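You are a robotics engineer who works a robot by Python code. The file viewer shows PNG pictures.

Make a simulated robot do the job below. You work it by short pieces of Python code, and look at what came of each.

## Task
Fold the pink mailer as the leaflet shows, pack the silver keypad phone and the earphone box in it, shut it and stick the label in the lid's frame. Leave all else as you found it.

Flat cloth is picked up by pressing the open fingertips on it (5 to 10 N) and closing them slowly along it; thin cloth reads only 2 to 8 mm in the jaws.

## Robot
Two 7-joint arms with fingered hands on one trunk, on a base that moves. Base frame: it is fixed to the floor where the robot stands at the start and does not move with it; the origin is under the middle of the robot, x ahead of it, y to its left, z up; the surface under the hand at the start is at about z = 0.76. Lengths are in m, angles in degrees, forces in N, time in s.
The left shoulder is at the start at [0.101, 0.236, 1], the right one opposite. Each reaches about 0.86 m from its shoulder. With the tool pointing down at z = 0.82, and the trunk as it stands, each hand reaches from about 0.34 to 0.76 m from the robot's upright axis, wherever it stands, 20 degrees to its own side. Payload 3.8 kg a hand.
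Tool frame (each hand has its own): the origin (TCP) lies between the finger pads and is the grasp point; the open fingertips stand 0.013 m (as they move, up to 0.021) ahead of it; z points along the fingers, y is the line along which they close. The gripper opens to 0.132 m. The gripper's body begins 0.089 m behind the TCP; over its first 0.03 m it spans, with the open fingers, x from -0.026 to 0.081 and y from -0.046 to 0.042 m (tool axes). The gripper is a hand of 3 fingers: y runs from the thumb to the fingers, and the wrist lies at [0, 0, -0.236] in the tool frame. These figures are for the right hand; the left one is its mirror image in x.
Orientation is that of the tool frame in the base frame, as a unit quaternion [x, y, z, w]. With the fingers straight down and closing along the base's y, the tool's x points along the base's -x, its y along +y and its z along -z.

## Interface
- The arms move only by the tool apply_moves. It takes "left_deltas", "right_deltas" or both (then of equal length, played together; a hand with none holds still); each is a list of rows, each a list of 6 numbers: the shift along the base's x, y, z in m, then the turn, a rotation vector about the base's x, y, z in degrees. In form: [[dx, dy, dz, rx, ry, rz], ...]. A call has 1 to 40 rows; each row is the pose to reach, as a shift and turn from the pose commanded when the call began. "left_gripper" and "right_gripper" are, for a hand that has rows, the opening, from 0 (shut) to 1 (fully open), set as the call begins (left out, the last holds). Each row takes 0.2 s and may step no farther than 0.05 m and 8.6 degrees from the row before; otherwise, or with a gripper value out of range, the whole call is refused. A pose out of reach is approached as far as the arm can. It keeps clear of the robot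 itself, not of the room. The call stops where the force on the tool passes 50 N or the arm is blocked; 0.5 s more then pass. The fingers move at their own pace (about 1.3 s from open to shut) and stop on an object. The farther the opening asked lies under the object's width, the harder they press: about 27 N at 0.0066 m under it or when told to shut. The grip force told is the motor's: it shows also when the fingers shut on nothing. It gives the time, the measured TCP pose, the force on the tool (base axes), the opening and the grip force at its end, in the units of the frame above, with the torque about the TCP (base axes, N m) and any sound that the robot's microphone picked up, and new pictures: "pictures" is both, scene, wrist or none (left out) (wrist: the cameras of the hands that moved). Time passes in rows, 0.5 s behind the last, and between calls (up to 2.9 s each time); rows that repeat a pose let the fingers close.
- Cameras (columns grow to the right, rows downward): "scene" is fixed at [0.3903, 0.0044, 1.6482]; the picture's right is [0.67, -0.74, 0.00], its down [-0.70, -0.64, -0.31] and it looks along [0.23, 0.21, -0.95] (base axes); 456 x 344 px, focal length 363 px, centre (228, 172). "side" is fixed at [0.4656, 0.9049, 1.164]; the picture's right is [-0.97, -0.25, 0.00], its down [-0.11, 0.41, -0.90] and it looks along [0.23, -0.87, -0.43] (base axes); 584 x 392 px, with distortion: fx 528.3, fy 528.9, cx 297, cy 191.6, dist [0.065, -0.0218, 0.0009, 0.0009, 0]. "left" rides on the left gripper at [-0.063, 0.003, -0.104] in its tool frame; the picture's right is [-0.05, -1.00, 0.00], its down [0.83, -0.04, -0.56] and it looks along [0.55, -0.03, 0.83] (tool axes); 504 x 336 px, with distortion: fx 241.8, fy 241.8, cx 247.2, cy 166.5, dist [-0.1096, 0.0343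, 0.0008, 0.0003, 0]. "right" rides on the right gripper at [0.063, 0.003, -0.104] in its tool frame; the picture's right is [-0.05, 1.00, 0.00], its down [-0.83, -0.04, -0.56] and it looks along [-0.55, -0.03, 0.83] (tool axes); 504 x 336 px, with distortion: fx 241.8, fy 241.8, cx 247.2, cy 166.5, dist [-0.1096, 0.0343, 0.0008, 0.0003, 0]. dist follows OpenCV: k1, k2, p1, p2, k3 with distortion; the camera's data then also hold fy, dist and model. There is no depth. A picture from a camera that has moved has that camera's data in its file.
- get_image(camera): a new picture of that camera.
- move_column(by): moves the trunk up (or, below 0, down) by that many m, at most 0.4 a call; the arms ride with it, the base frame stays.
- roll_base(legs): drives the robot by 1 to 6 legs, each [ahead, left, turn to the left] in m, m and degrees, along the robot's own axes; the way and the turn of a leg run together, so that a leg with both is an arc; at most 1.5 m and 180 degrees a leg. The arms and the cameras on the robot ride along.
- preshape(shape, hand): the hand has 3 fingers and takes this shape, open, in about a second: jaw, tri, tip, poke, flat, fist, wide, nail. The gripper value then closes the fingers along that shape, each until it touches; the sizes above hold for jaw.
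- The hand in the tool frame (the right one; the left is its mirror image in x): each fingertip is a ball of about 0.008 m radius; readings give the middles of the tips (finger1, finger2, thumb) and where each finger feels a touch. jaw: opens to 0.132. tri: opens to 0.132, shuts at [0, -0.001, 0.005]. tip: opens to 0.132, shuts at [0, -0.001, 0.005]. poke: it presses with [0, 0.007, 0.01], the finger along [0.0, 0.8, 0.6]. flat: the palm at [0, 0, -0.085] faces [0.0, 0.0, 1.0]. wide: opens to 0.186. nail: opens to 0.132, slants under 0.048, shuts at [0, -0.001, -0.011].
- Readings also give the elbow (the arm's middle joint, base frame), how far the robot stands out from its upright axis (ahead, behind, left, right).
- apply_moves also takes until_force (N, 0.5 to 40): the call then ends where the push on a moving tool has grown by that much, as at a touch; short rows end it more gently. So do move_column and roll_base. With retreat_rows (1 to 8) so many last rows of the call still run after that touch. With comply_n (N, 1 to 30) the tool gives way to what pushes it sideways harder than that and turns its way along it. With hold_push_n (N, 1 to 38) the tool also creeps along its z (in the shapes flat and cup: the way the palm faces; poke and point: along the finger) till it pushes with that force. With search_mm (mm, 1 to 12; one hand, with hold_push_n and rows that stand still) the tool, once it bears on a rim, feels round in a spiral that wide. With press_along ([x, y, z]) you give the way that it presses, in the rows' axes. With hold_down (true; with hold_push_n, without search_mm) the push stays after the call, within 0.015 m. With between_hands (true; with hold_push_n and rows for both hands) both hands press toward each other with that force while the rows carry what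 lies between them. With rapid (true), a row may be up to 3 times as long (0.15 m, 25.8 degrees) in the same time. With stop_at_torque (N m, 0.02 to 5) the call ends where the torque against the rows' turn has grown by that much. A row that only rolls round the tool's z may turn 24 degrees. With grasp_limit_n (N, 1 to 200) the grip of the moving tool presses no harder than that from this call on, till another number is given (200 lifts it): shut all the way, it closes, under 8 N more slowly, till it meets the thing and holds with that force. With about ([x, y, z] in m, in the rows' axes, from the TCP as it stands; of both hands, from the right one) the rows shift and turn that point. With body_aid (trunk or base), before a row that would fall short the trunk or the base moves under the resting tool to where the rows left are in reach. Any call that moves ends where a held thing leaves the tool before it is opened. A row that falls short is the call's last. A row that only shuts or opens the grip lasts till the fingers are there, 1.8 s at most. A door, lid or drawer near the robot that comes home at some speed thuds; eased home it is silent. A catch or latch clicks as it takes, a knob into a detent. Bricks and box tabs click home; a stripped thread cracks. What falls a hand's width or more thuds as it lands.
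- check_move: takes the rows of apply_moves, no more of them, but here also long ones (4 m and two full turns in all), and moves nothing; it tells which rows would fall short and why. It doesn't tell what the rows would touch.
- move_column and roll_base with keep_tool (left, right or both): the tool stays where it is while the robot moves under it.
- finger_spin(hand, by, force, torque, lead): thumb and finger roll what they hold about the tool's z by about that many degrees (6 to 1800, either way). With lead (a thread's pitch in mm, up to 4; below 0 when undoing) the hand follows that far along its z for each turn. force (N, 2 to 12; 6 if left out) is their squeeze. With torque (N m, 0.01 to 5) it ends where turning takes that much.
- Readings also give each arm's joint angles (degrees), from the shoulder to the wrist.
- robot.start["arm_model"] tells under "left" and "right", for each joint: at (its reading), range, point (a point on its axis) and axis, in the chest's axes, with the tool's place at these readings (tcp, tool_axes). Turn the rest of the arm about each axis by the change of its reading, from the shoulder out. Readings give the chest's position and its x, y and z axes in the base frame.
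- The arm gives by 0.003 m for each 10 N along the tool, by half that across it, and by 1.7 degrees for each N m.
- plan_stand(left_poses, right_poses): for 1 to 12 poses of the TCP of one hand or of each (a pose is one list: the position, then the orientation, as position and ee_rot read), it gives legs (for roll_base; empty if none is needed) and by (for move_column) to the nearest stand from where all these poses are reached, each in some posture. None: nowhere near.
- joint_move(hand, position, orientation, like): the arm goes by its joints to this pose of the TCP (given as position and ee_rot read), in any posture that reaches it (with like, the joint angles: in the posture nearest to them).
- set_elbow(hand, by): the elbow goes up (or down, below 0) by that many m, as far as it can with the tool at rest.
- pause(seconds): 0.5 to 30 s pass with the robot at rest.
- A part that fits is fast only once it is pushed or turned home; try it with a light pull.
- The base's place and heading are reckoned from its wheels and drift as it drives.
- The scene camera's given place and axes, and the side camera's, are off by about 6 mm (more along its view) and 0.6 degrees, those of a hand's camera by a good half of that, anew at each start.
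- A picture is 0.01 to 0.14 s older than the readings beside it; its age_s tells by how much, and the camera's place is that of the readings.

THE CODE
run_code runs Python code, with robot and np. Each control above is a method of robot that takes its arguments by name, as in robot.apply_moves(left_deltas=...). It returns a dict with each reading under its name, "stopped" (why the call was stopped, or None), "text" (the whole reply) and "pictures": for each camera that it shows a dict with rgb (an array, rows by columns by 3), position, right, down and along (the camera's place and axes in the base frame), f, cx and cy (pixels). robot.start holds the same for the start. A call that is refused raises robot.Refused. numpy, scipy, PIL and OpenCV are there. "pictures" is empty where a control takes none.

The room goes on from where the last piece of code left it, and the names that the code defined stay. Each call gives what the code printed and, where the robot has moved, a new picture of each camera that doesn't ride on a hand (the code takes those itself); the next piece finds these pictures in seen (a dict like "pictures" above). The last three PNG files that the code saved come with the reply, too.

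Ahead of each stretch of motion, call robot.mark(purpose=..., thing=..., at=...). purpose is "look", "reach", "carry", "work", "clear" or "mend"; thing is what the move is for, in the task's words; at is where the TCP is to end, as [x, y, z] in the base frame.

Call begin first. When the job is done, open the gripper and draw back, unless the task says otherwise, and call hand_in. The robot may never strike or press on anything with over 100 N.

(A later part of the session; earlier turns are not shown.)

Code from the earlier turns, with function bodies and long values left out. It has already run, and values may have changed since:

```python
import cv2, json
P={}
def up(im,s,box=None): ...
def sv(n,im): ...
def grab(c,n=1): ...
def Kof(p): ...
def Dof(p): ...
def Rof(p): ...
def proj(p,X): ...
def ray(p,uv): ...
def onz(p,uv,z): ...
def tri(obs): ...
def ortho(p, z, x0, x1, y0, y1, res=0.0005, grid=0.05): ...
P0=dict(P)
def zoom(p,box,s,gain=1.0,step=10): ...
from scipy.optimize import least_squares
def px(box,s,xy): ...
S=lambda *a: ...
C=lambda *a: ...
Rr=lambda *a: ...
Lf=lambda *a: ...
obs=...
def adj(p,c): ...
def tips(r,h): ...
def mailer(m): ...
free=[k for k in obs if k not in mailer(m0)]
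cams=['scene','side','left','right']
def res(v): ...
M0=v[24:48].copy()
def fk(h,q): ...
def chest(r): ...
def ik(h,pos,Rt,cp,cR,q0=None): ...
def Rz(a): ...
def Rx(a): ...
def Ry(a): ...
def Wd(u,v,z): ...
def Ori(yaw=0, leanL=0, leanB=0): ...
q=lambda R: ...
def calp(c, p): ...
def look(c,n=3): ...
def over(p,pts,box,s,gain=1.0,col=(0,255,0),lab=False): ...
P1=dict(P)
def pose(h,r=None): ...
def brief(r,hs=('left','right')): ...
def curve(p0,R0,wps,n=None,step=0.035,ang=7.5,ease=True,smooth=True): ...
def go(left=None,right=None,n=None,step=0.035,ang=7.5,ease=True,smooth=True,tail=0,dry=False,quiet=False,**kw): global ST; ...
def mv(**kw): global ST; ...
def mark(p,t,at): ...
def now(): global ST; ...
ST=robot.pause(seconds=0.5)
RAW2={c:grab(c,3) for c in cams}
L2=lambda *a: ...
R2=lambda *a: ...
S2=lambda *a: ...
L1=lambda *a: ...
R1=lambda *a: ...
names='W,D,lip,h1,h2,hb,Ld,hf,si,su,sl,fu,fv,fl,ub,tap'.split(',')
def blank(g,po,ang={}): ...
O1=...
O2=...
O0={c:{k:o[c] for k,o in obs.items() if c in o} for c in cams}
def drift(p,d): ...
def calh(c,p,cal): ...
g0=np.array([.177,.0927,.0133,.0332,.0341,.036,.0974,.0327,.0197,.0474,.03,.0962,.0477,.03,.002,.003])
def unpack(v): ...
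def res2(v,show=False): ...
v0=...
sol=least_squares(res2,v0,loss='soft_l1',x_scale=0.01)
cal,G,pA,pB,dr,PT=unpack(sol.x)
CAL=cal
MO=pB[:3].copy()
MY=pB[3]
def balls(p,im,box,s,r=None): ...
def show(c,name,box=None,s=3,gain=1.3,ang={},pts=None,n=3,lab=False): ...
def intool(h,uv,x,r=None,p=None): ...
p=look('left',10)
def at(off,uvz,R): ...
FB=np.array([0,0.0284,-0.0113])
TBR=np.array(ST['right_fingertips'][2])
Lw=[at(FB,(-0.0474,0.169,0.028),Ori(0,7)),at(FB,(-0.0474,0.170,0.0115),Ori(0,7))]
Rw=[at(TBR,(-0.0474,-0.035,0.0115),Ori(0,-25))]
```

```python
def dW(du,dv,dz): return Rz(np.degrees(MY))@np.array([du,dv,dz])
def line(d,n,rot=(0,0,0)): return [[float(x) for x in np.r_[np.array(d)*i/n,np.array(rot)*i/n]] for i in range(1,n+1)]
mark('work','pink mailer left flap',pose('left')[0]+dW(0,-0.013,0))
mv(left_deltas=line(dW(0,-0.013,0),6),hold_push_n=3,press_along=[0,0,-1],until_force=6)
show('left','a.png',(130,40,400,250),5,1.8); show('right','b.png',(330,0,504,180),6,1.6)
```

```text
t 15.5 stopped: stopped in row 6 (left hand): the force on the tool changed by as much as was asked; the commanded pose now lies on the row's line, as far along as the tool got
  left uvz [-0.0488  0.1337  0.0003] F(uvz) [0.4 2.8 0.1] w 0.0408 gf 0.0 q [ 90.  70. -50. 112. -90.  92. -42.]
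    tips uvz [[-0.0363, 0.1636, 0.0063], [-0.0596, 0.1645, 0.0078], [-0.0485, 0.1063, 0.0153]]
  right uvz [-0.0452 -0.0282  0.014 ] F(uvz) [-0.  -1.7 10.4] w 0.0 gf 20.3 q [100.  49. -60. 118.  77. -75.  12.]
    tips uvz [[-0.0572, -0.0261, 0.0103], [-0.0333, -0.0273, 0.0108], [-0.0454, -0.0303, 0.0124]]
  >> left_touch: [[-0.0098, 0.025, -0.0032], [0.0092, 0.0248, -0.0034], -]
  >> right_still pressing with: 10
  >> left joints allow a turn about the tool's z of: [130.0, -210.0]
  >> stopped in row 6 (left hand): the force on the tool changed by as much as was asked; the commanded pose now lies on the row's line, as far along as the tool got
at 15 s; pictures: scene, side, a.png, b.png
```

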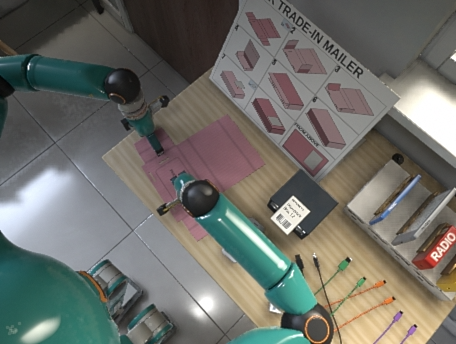

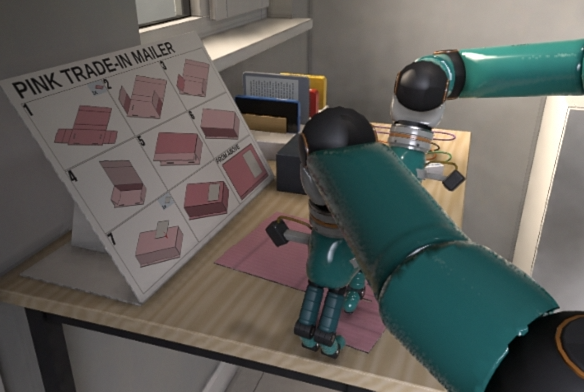

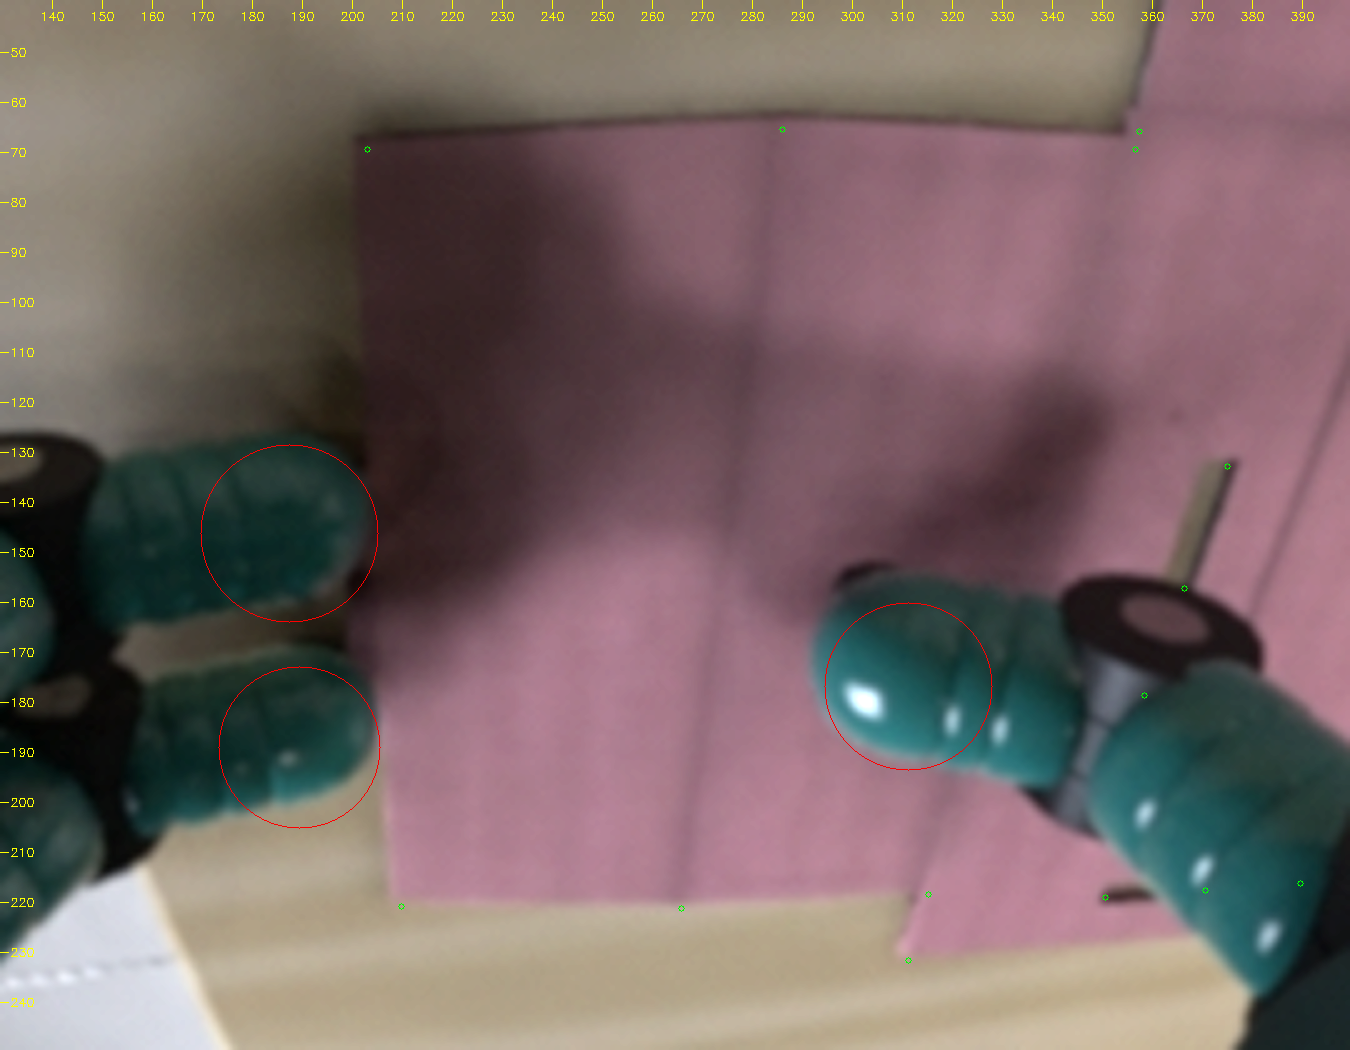

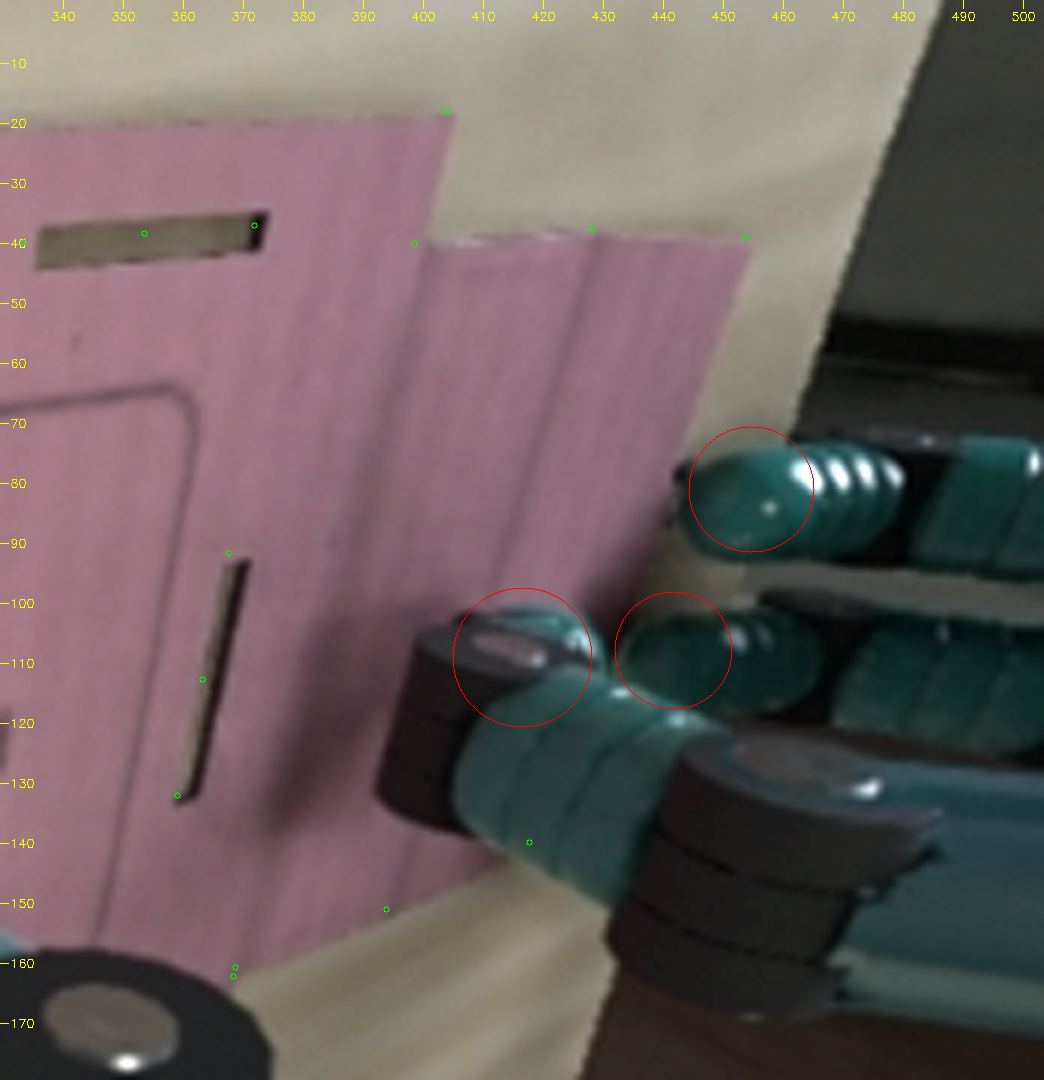

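```python
rows=[]
for z in [0.001,0.003,0.006,0.010,0.015]:
    rows.append(list(dW(0,-(0.07-np.sqrt(0.07**2-z*z))-0.001,z))+[0,0,0])
mark('work','pink mailer left flap',pose('left')[0]+rows[-1][:3])
mv(left_deltas=[[float(x) for x in q] for q in rows])
show('left','a.png',(130,40,400,250),5,1.8,ang={'L':(12,0)}); show('right','b.png',(330,0,504,180),6,1.6,ang={'L':(12,0)})
```

```text
t 16.8 stopped: None
  left uvz [-0.0475  0.1331  0.0131] F(uvz) [0.3 4.  0.4] w 0.0401 gf 0.2 q [ 92.  70. -49. 112. -89.  93. -41.]
    tips uvz [[-0.0358, 0.164, 0.0213], [-0.0582, 0.1638, 0.0207], [-0.0471, 0.1057, 0.0281]]
  right uvz [-0.0452 -0.0282  0.014 ] F(uvz) [-1.5 -2.5 10.4] w 0.0 gf 19.8 q [100.  49. -60. 118.  77. -75.  12.]
    tips uvz [[-0.0572, -0.0261, 0.0103], [-0.0333, -0.0273, 0.0108], [-0.0454, -0.0303, 0.0124]]
  >> left_touch: [[-0.0085, 0.0244, -0.0022], [0.0102, 0.0256, -0.0021], -]
  >> right_still pressing with: 10
  >> left joints allow a turn about the tool's z of: [130.0, -210.0]
at 17 s; pictures: scene, side, a.png, b.png
```

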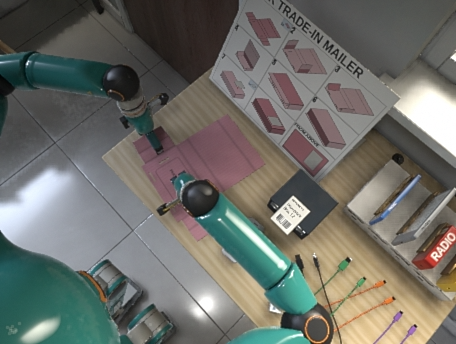

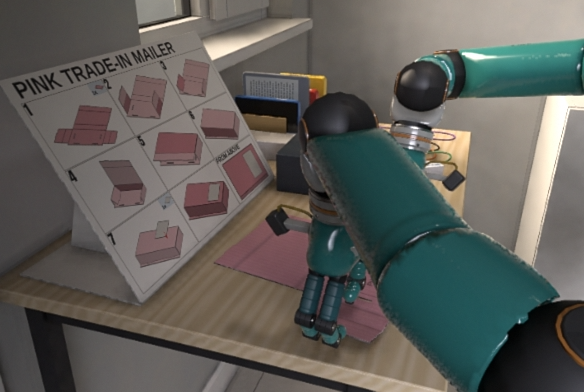

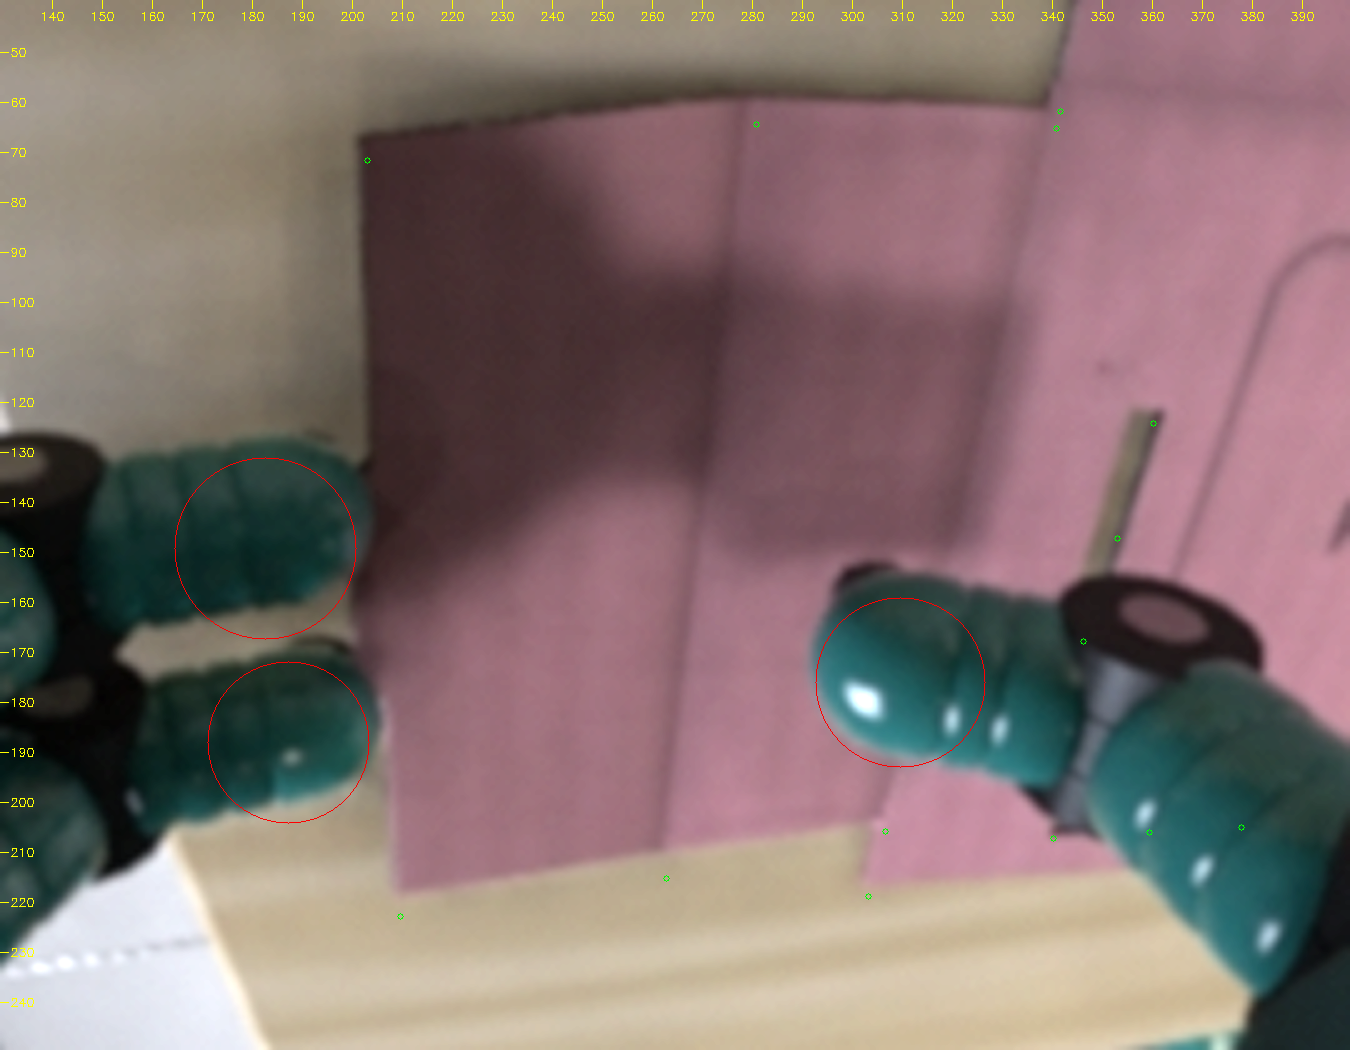

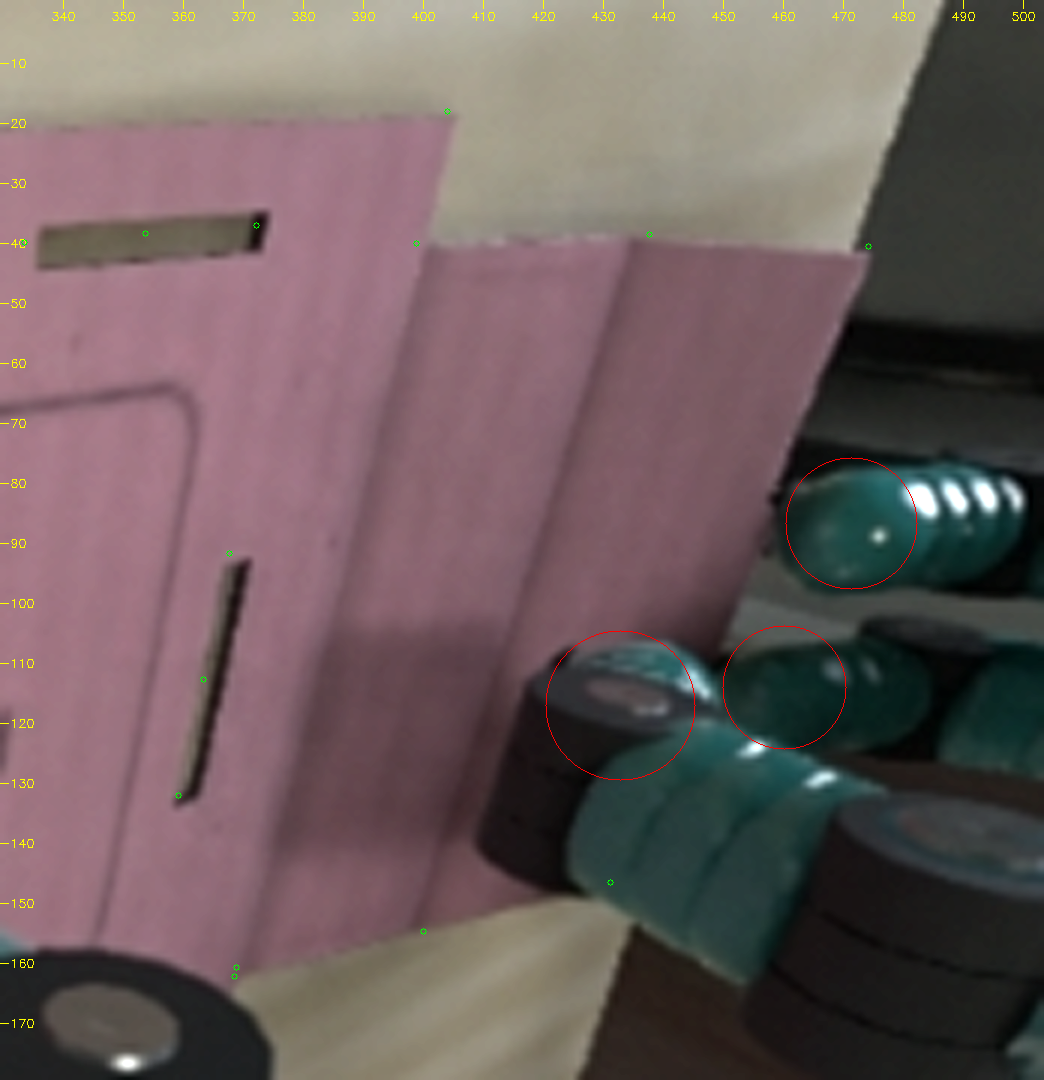

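```python
HW=G[0]/2; H1=G[3]
def edge(th,ph,L2=0.039): return np.array([HW+H1*np.cos(np.radians(th))+L2*np.cos(np.radians(ph)),H1*np.sin(np.radians(th))+L2*np.sin(np.radians(ph))])
e0=edge(6,14); print(e0)
rows=[]
for t in np.linspace(0,1,9)[1:]:
    e=edge(6+32*t,14+56*t)-e0; rows.append([float(x) for x in dW(0,e[0],e[1])]+[0,0,0])
mark('work','pink mailer left flap',pose('left')[0]+rows[-1][:3])
mv(left_deltas=rows+[rows[-1]]*2)
show('left','a.png',(100,0,420,280),4,1.8,ang={'L':(38,32)}); show('right','b.png',(330,0,504,250),5,1.6,ang={'L':(38,32)})
```

```text
[0.1589 0.0128]
t 19.5 stopped: None
  left uvz [-0.0484  0.0991  0.0583] F(uvz) [ 0.8 -0.3 -0.2] w 0.0387 gf 0.1 q [ 98.  67. -48. 113. -85.  98. -35.]
    tips uvz [[-0.0356, 0.1286, 0.0663], [-0.0603, 0.1281, 0.0661], [-0.0482, 0.0717, 0.0733]]
  right uvz [-0.0451 -0.0281  0.014 ] F(uvz) [-1.  -2.3  9.9] w 0.0 gf 19.8 q [100.  49. -60. 118.  77. -75.  12.]
    tips uvz [[-0.0571, -0.026, 0.0103], [-0.0332, -0.0272, 0.0108], [-0.0453, -0.0302, 0.0124]]
  >> left_mean force: [-0.03, 0.04, -0.02]
  >> right_mean force: [-0.41, -1.19, 9.79]
  >> right_still pressing with: 10
  >> left joints allow a turn about the tool's z of: [130.0, -210.0]
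at 20 s; pictures: scene, side, a.png, b.png
```

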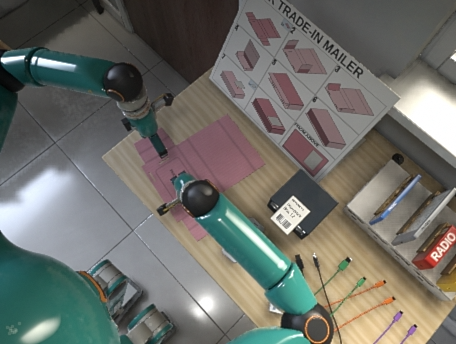

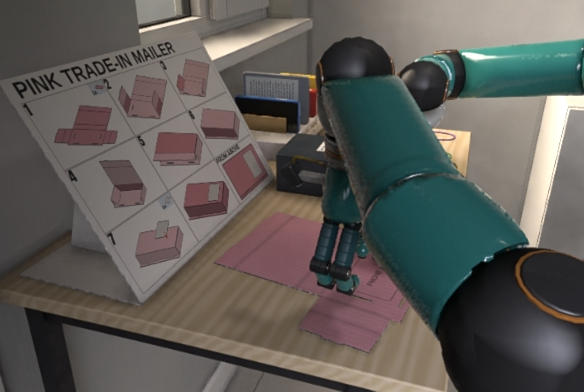

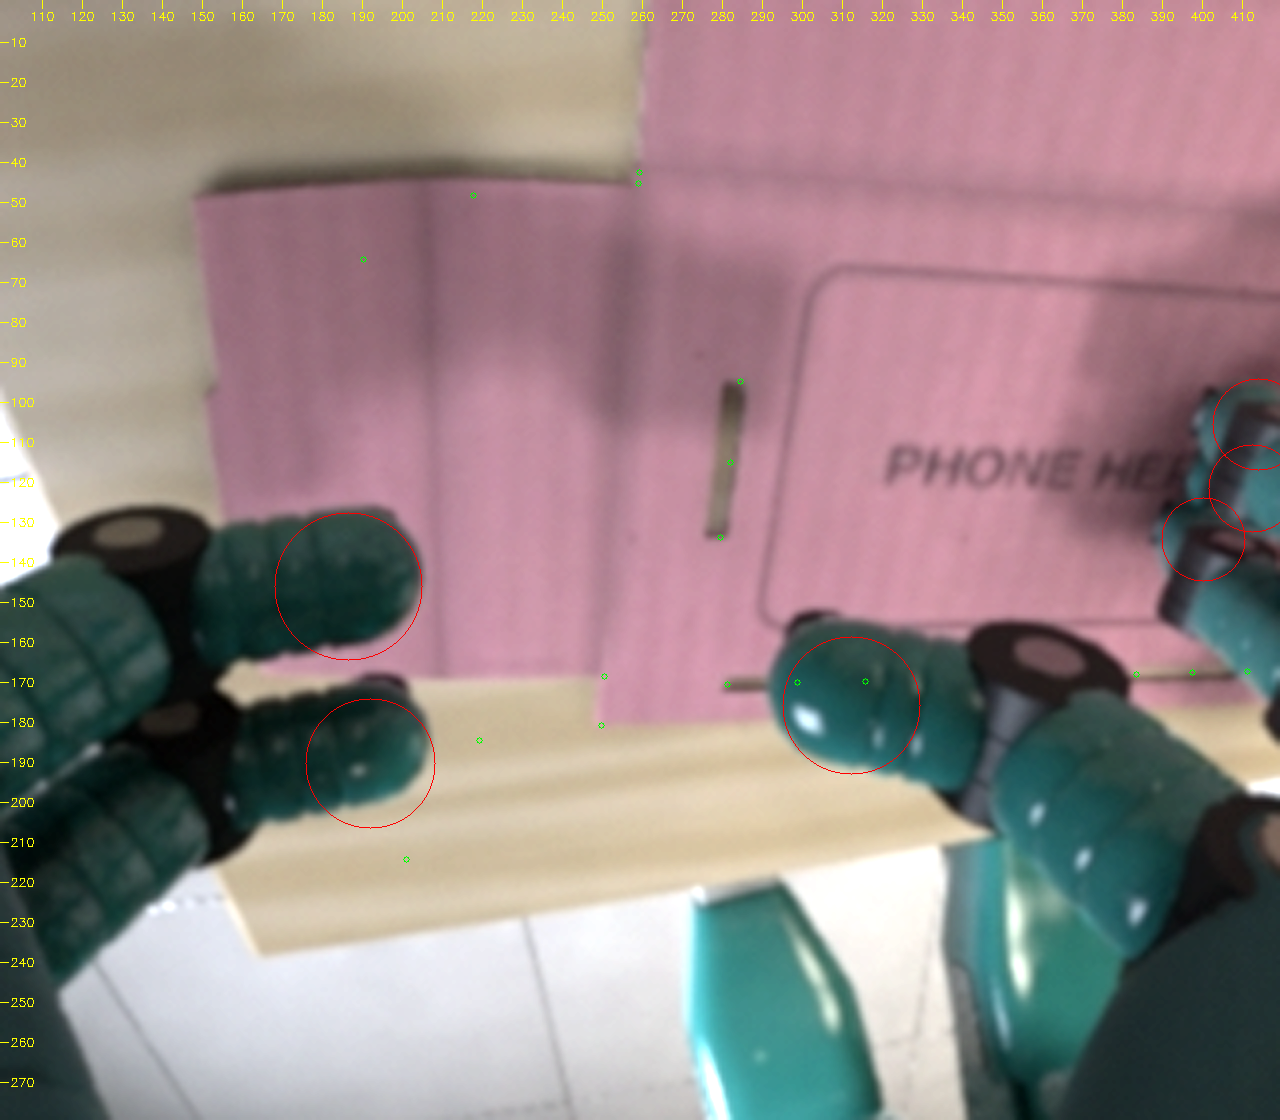

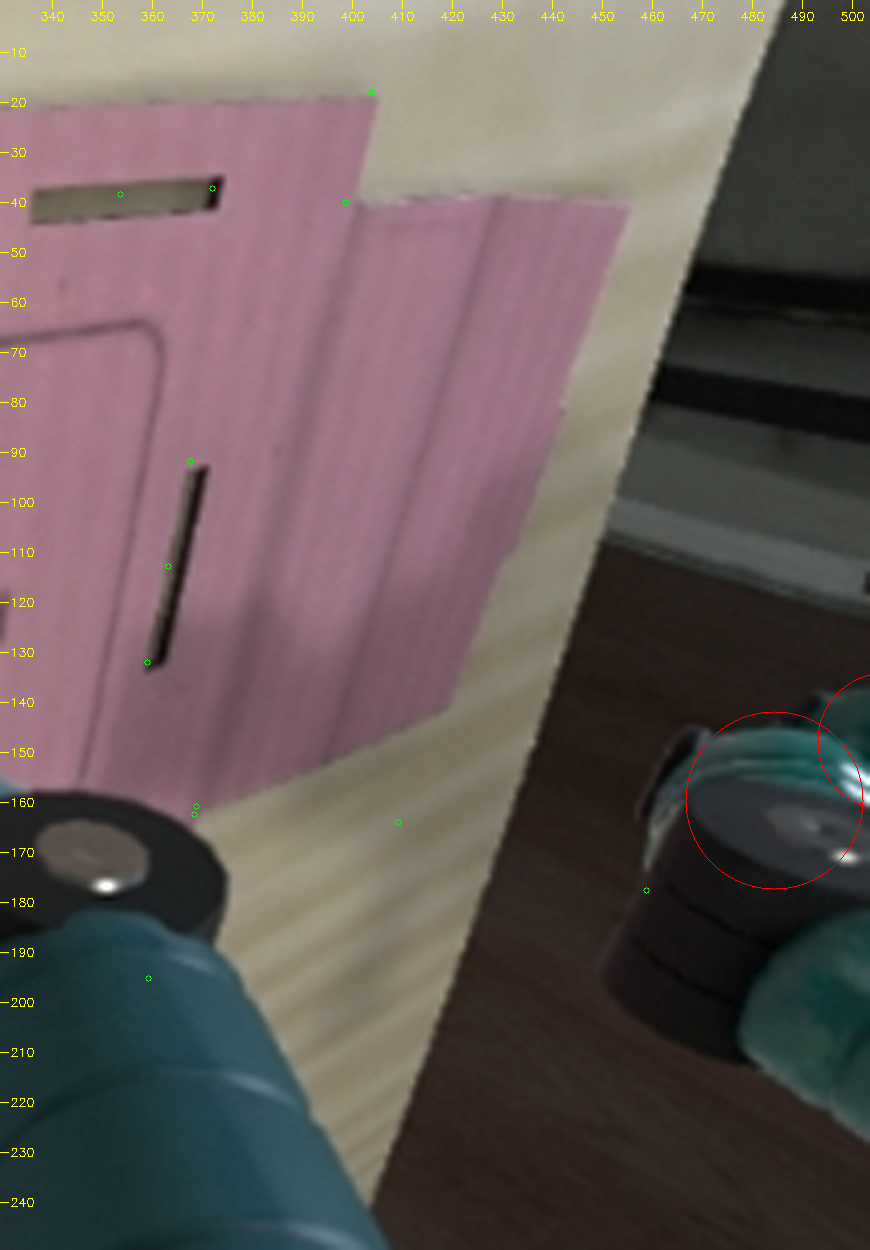

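```python
Lw=[at(FB,(-0.0474,0.160,0.040),Ori(0,4)),at(FB,(-0.0474,0.168,0.0095),Ori(0,2.5))]
mark('mend','pink mailer left flap',Lw[-1][0])
go(left=Lw,step=0.015,quiet=True)
mv(left_deltas=[[0]*6]*3+line(dW(0,-0.012,0),6),hold_push_n=4,press_along=[0,0,-1],until_force=11)
show('left','a.png',(130,40,400,250),5,1.8); show('right','b.png',(330,0,504,180),6,1.6)
```

```text
t 23.5 stopped: None
  left uvz [-0.0447  0.1321 -0.0021] F(uvz) [-0.4  8.5  6.6] w 0.045 gf 0.0 q [ 92.  68. -52. 112. -94.  96. -38.]
    tips uvz [[-0.0328, 0.1639, 0.0079], [-0.0562, 0.1633, 0.0067], [-0.0443, 0.1036, 0.0107]]
  right uvz [-0.0452 -0.0282  0.014 ] F(uvz) [ 0.7 -2.6  9.4] w 0.0 gf 19.9 q [100.  49. -60. 118.  77. -75.  12.]
    tips uvz [[-0.0572, -0.0261, 0.0103], [-0.0333, -0.0273, 0.0108], [-0.0454, -0.0303, 0.0124]]
  >> left_touch: [[-0.0091, 0.0275, -0.0022], [0.0121, 0.0267, -0.0034], -]
  >> right_still pressing with: 10
  >> left joints allow a turn about the tool's z of: [130.0, -210.0]
at 24 s; pictures: scene, side, a.png, b.png
```

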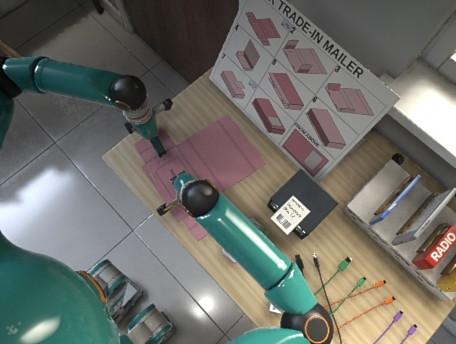

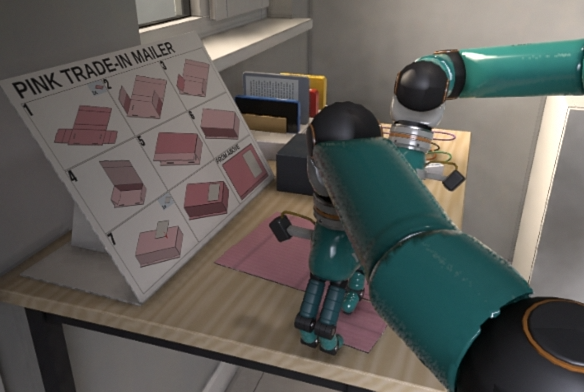

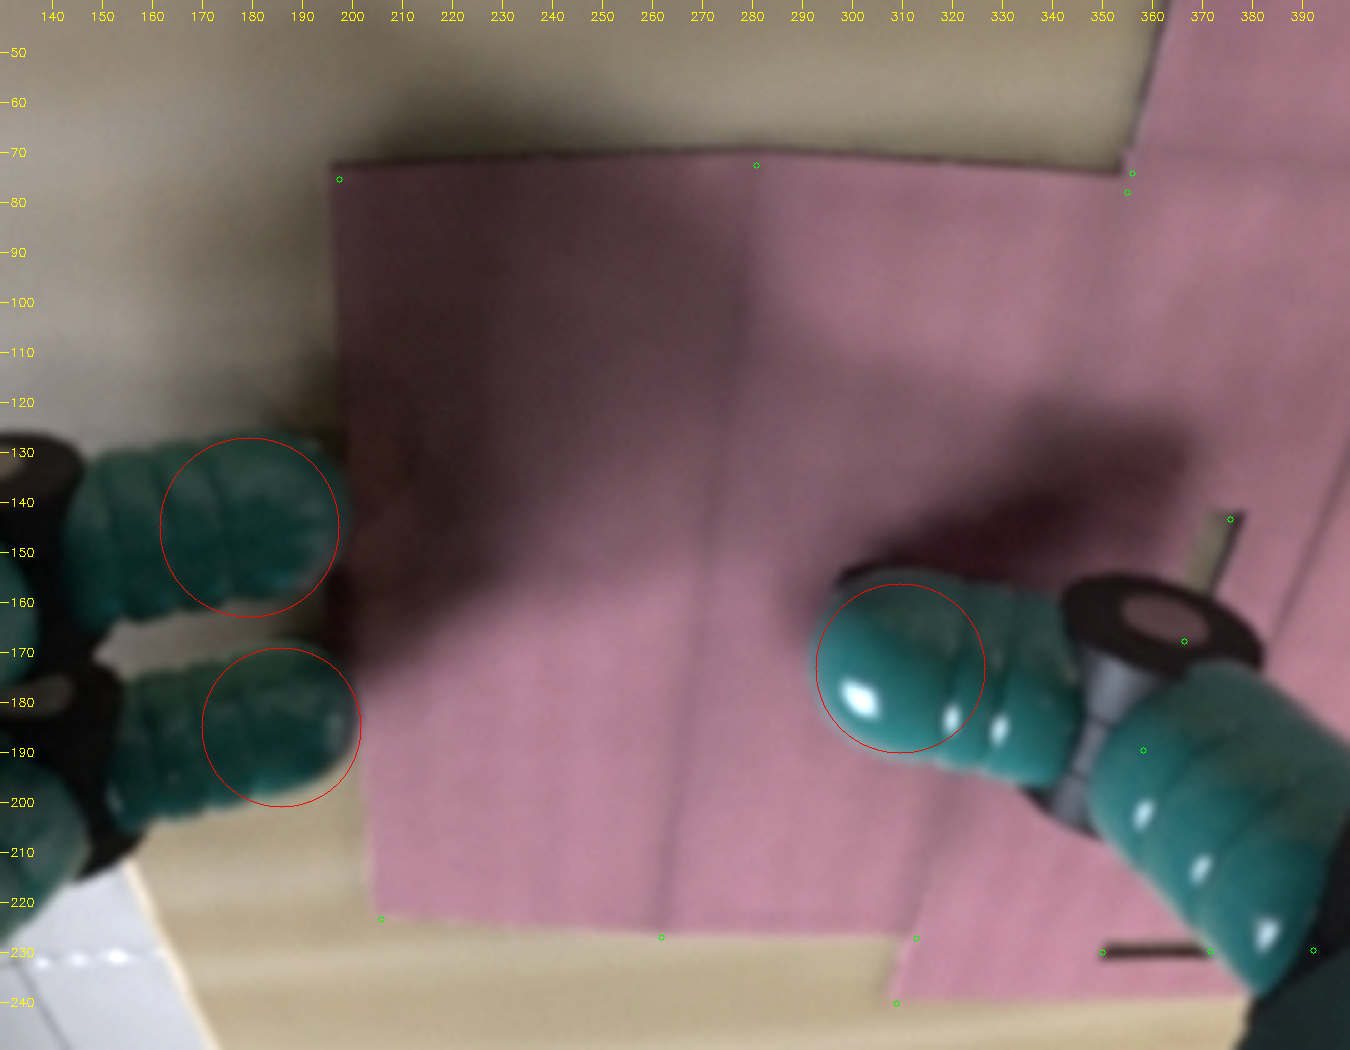

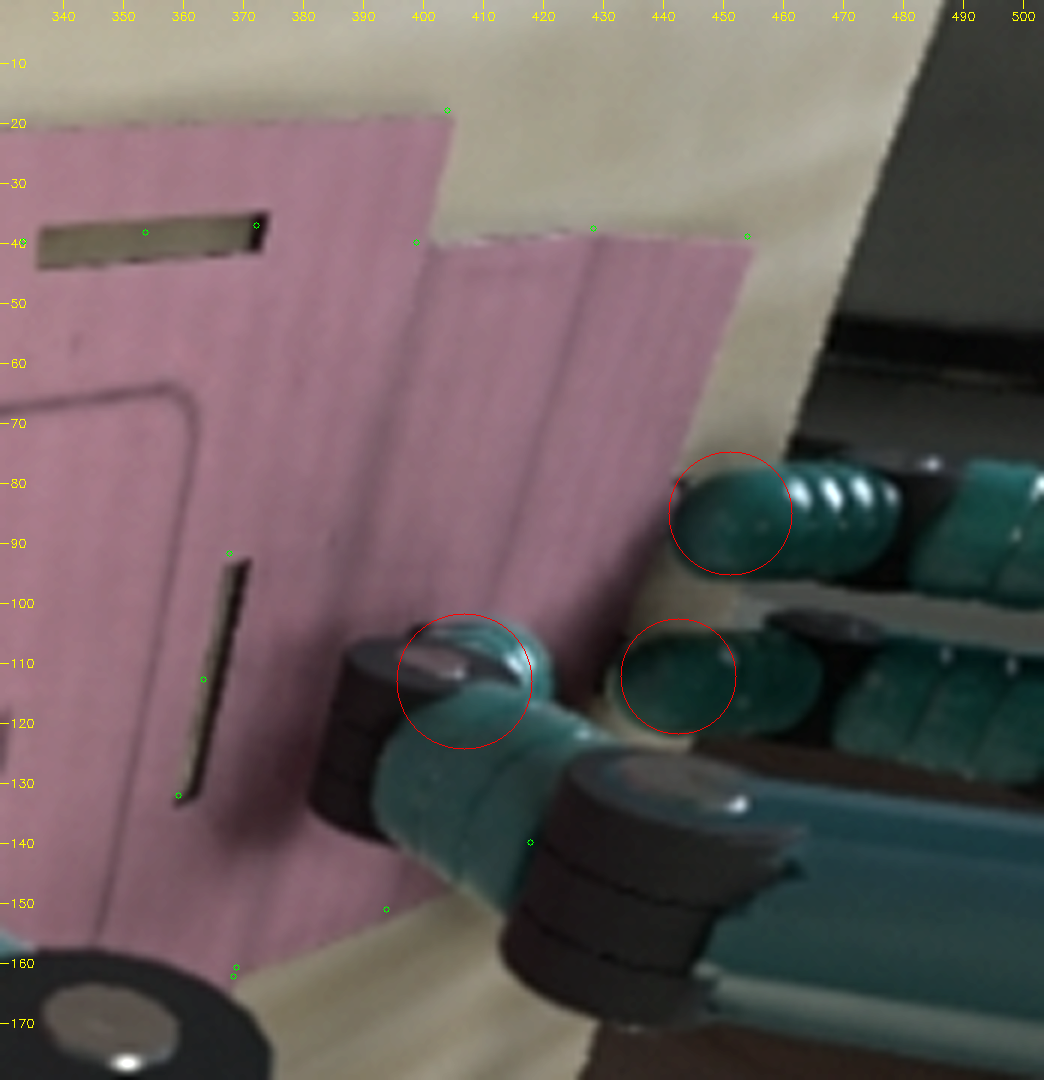

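```python
def arc(f0,f1,n,L=0.038,z0=0,s=1,bias=0):
    out=[]
    for i,f in enumerate(np.radians(np.linspace(f0,f1,n+1)[1:])):
        a=np.radians(f0)
        out.append([float(x) for x in dW(0,s*(L*(np.cos(f)-np.cos(a))-bias*(i+1)/n),z0+L*(np.sin(f)-np.sin(a)))]+[0,0,0])
    return out
rows=arc(0,35,7,z0=0.002)
mark('work','pink mailer left flap',pose('left')[0]+rows[-1][:3])
mv(left_deltas=rows+[rows[-1]]*2)
show('left','a.png',(130,40,400,250),5,1.8,ang={'L':(0,35)}); show('right','b.png',(330,0,504,180),6,1.6,ang={'L':(0,35)})
```

```text
t 25.8 stopped: None
  left uvz [-0.0468  0.1239  0.022 ] F(uvz) [0.  6.5 3.6] w 0.0374 gf 0.1 q [ 95.  67. -50. 113. -91.  98. -37.]
    tips uvz [[-0.0349, 0.1501, 0.032], [-0.0589, 0.1498, 0.0323], [-0.0464, 0.0955, 0.0349]]
  right uvz [-0.0458 -0.0298  0.0141] F(uvz) [-0.  -3.4  9.1] w 0.0 gf 19.6 q [100.  49. -60. 118.  77. -75.  12.]
    tips uvz [[-0.0577, -0.0285, 0.0116], [-0.0339, -0.0289, 0.011], [-0.046, -0.0319, 0.0125]]
  >> left_mean force: [1.26, 6.54, 4.74]
  >> left_touch: [[-0.0077, 0.0217, -0.0033], [0.0102, 0.0225, -0.003], -]
  >> right_mean force: [-1.32, -3.39, 10.32]
  >> right_still pressing with: 10
  >> left joints allow a turn about the tool's z of: [130.0, -210.0]
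at 26 s; pictures: scene, side, a.png, b.png
```

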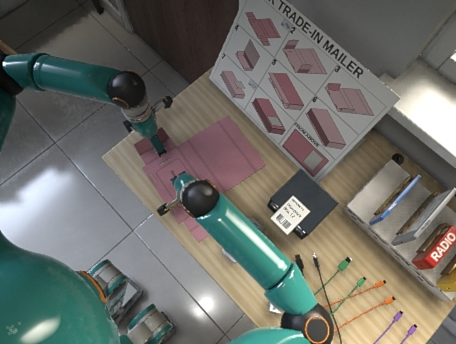

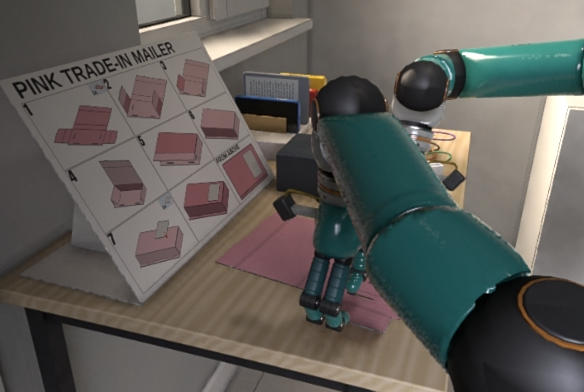

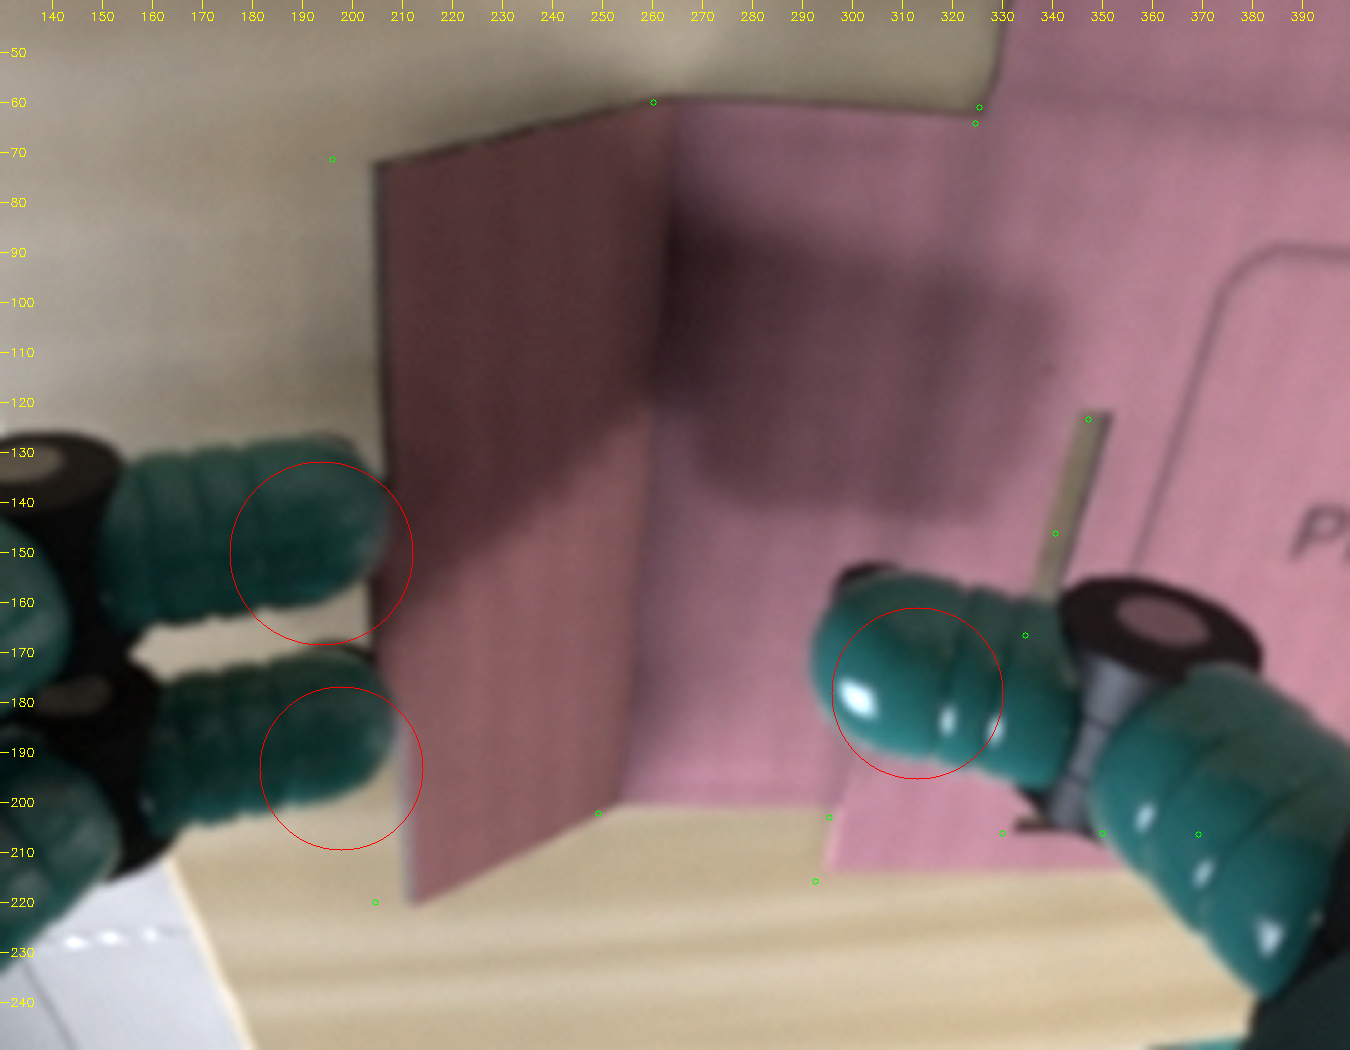

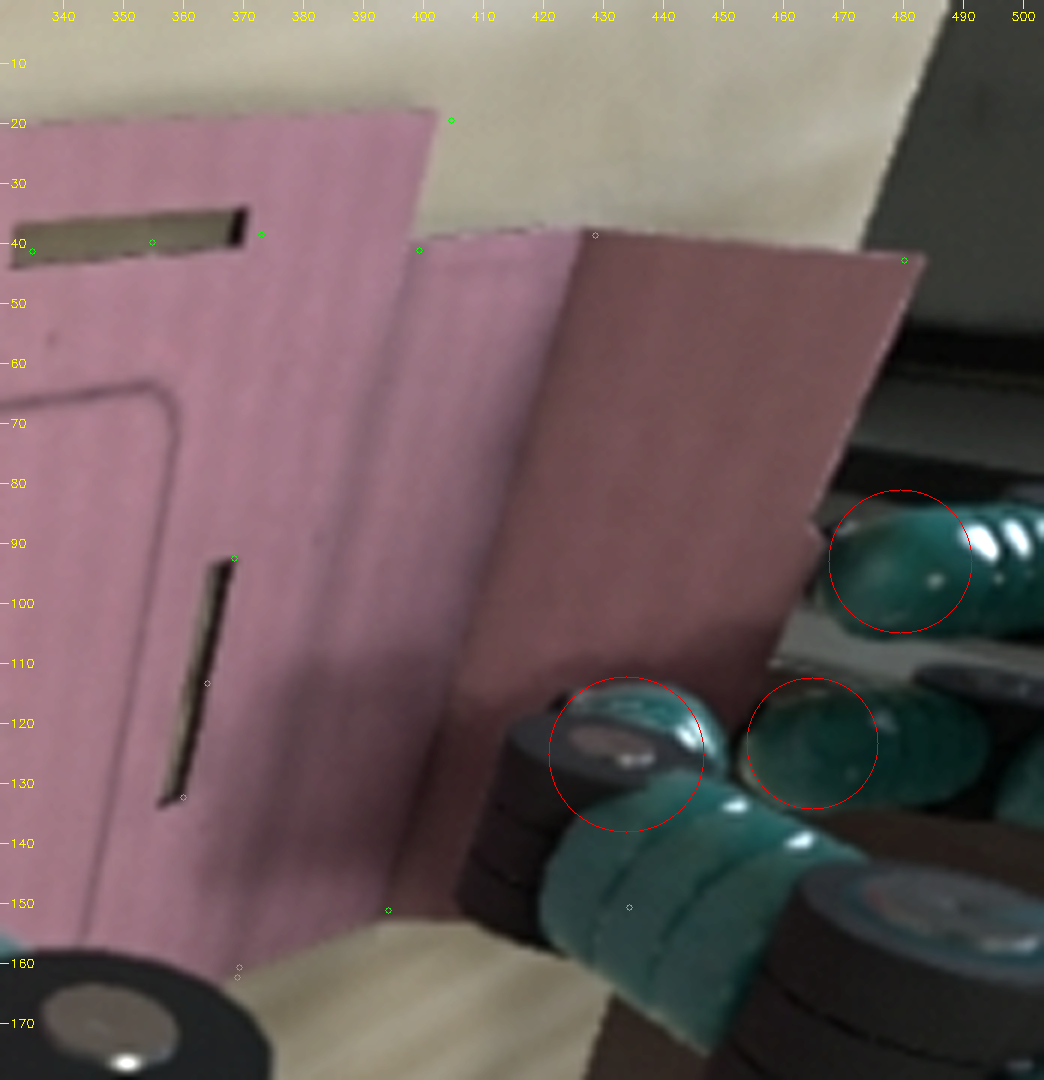

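```python
MO=MO+dW(0,-0.0018,0)
rows=arc(41,105,10,L=0.032)
mark('work','pink mailer left flap',pose('left')[0]+rows[-1][:3])
mv(left_deltas=rows+[rows[-1]]*2)
show('left','a.png',(130,40,400,250),5,1.8,ang={'L':(0,105)}); show('right','b.png',(300,0,504,220),5,1.6,ang={'L':(0,105)})
```

```text
t 29.1 stopped: None
  left uvz [-0.0451  0.0892  0.0353] F(uvz) [-0.2 -2.1 12. ] w 0.0386 gf 0.1 q [ 98.  62. -51. 113. -91. 100. -31.]
    tips uvz [[-0.0331, 0.1172, 0.0456], [-0.0568, 0.1165, 0.0449], [-0.0449, 0.0608, 0.0482]]
  right uvz [-0.0458 -0.028   0.0141] F(uvz) [ 0.4 -1.4 10.2] w 0.0 gf 19.9 q [100.  49. -60. 118.  77. -75.  12.]
    tips uvz [[-0.0577, -0.0267, 0.0116], [-0.0339, -0.0271, 0.011], [-0.046, -0.0301, 0.0125]]
  >> left_mean force: [-2.04, -1.18, 10.39]
  >> left_touch: [[-0.0065, 0.0234, -0.0032], [0.0119, 0.0224, -0.0031], -]
  >> right_mean force: [-0.16, -2.22, 9.83]
  >> right_still pressing with: 10
  >> left joints allow a turn about the tool's z of: [140.0, -200.0]
at 29 s; pictures: scene, side, a.png, b.png
```

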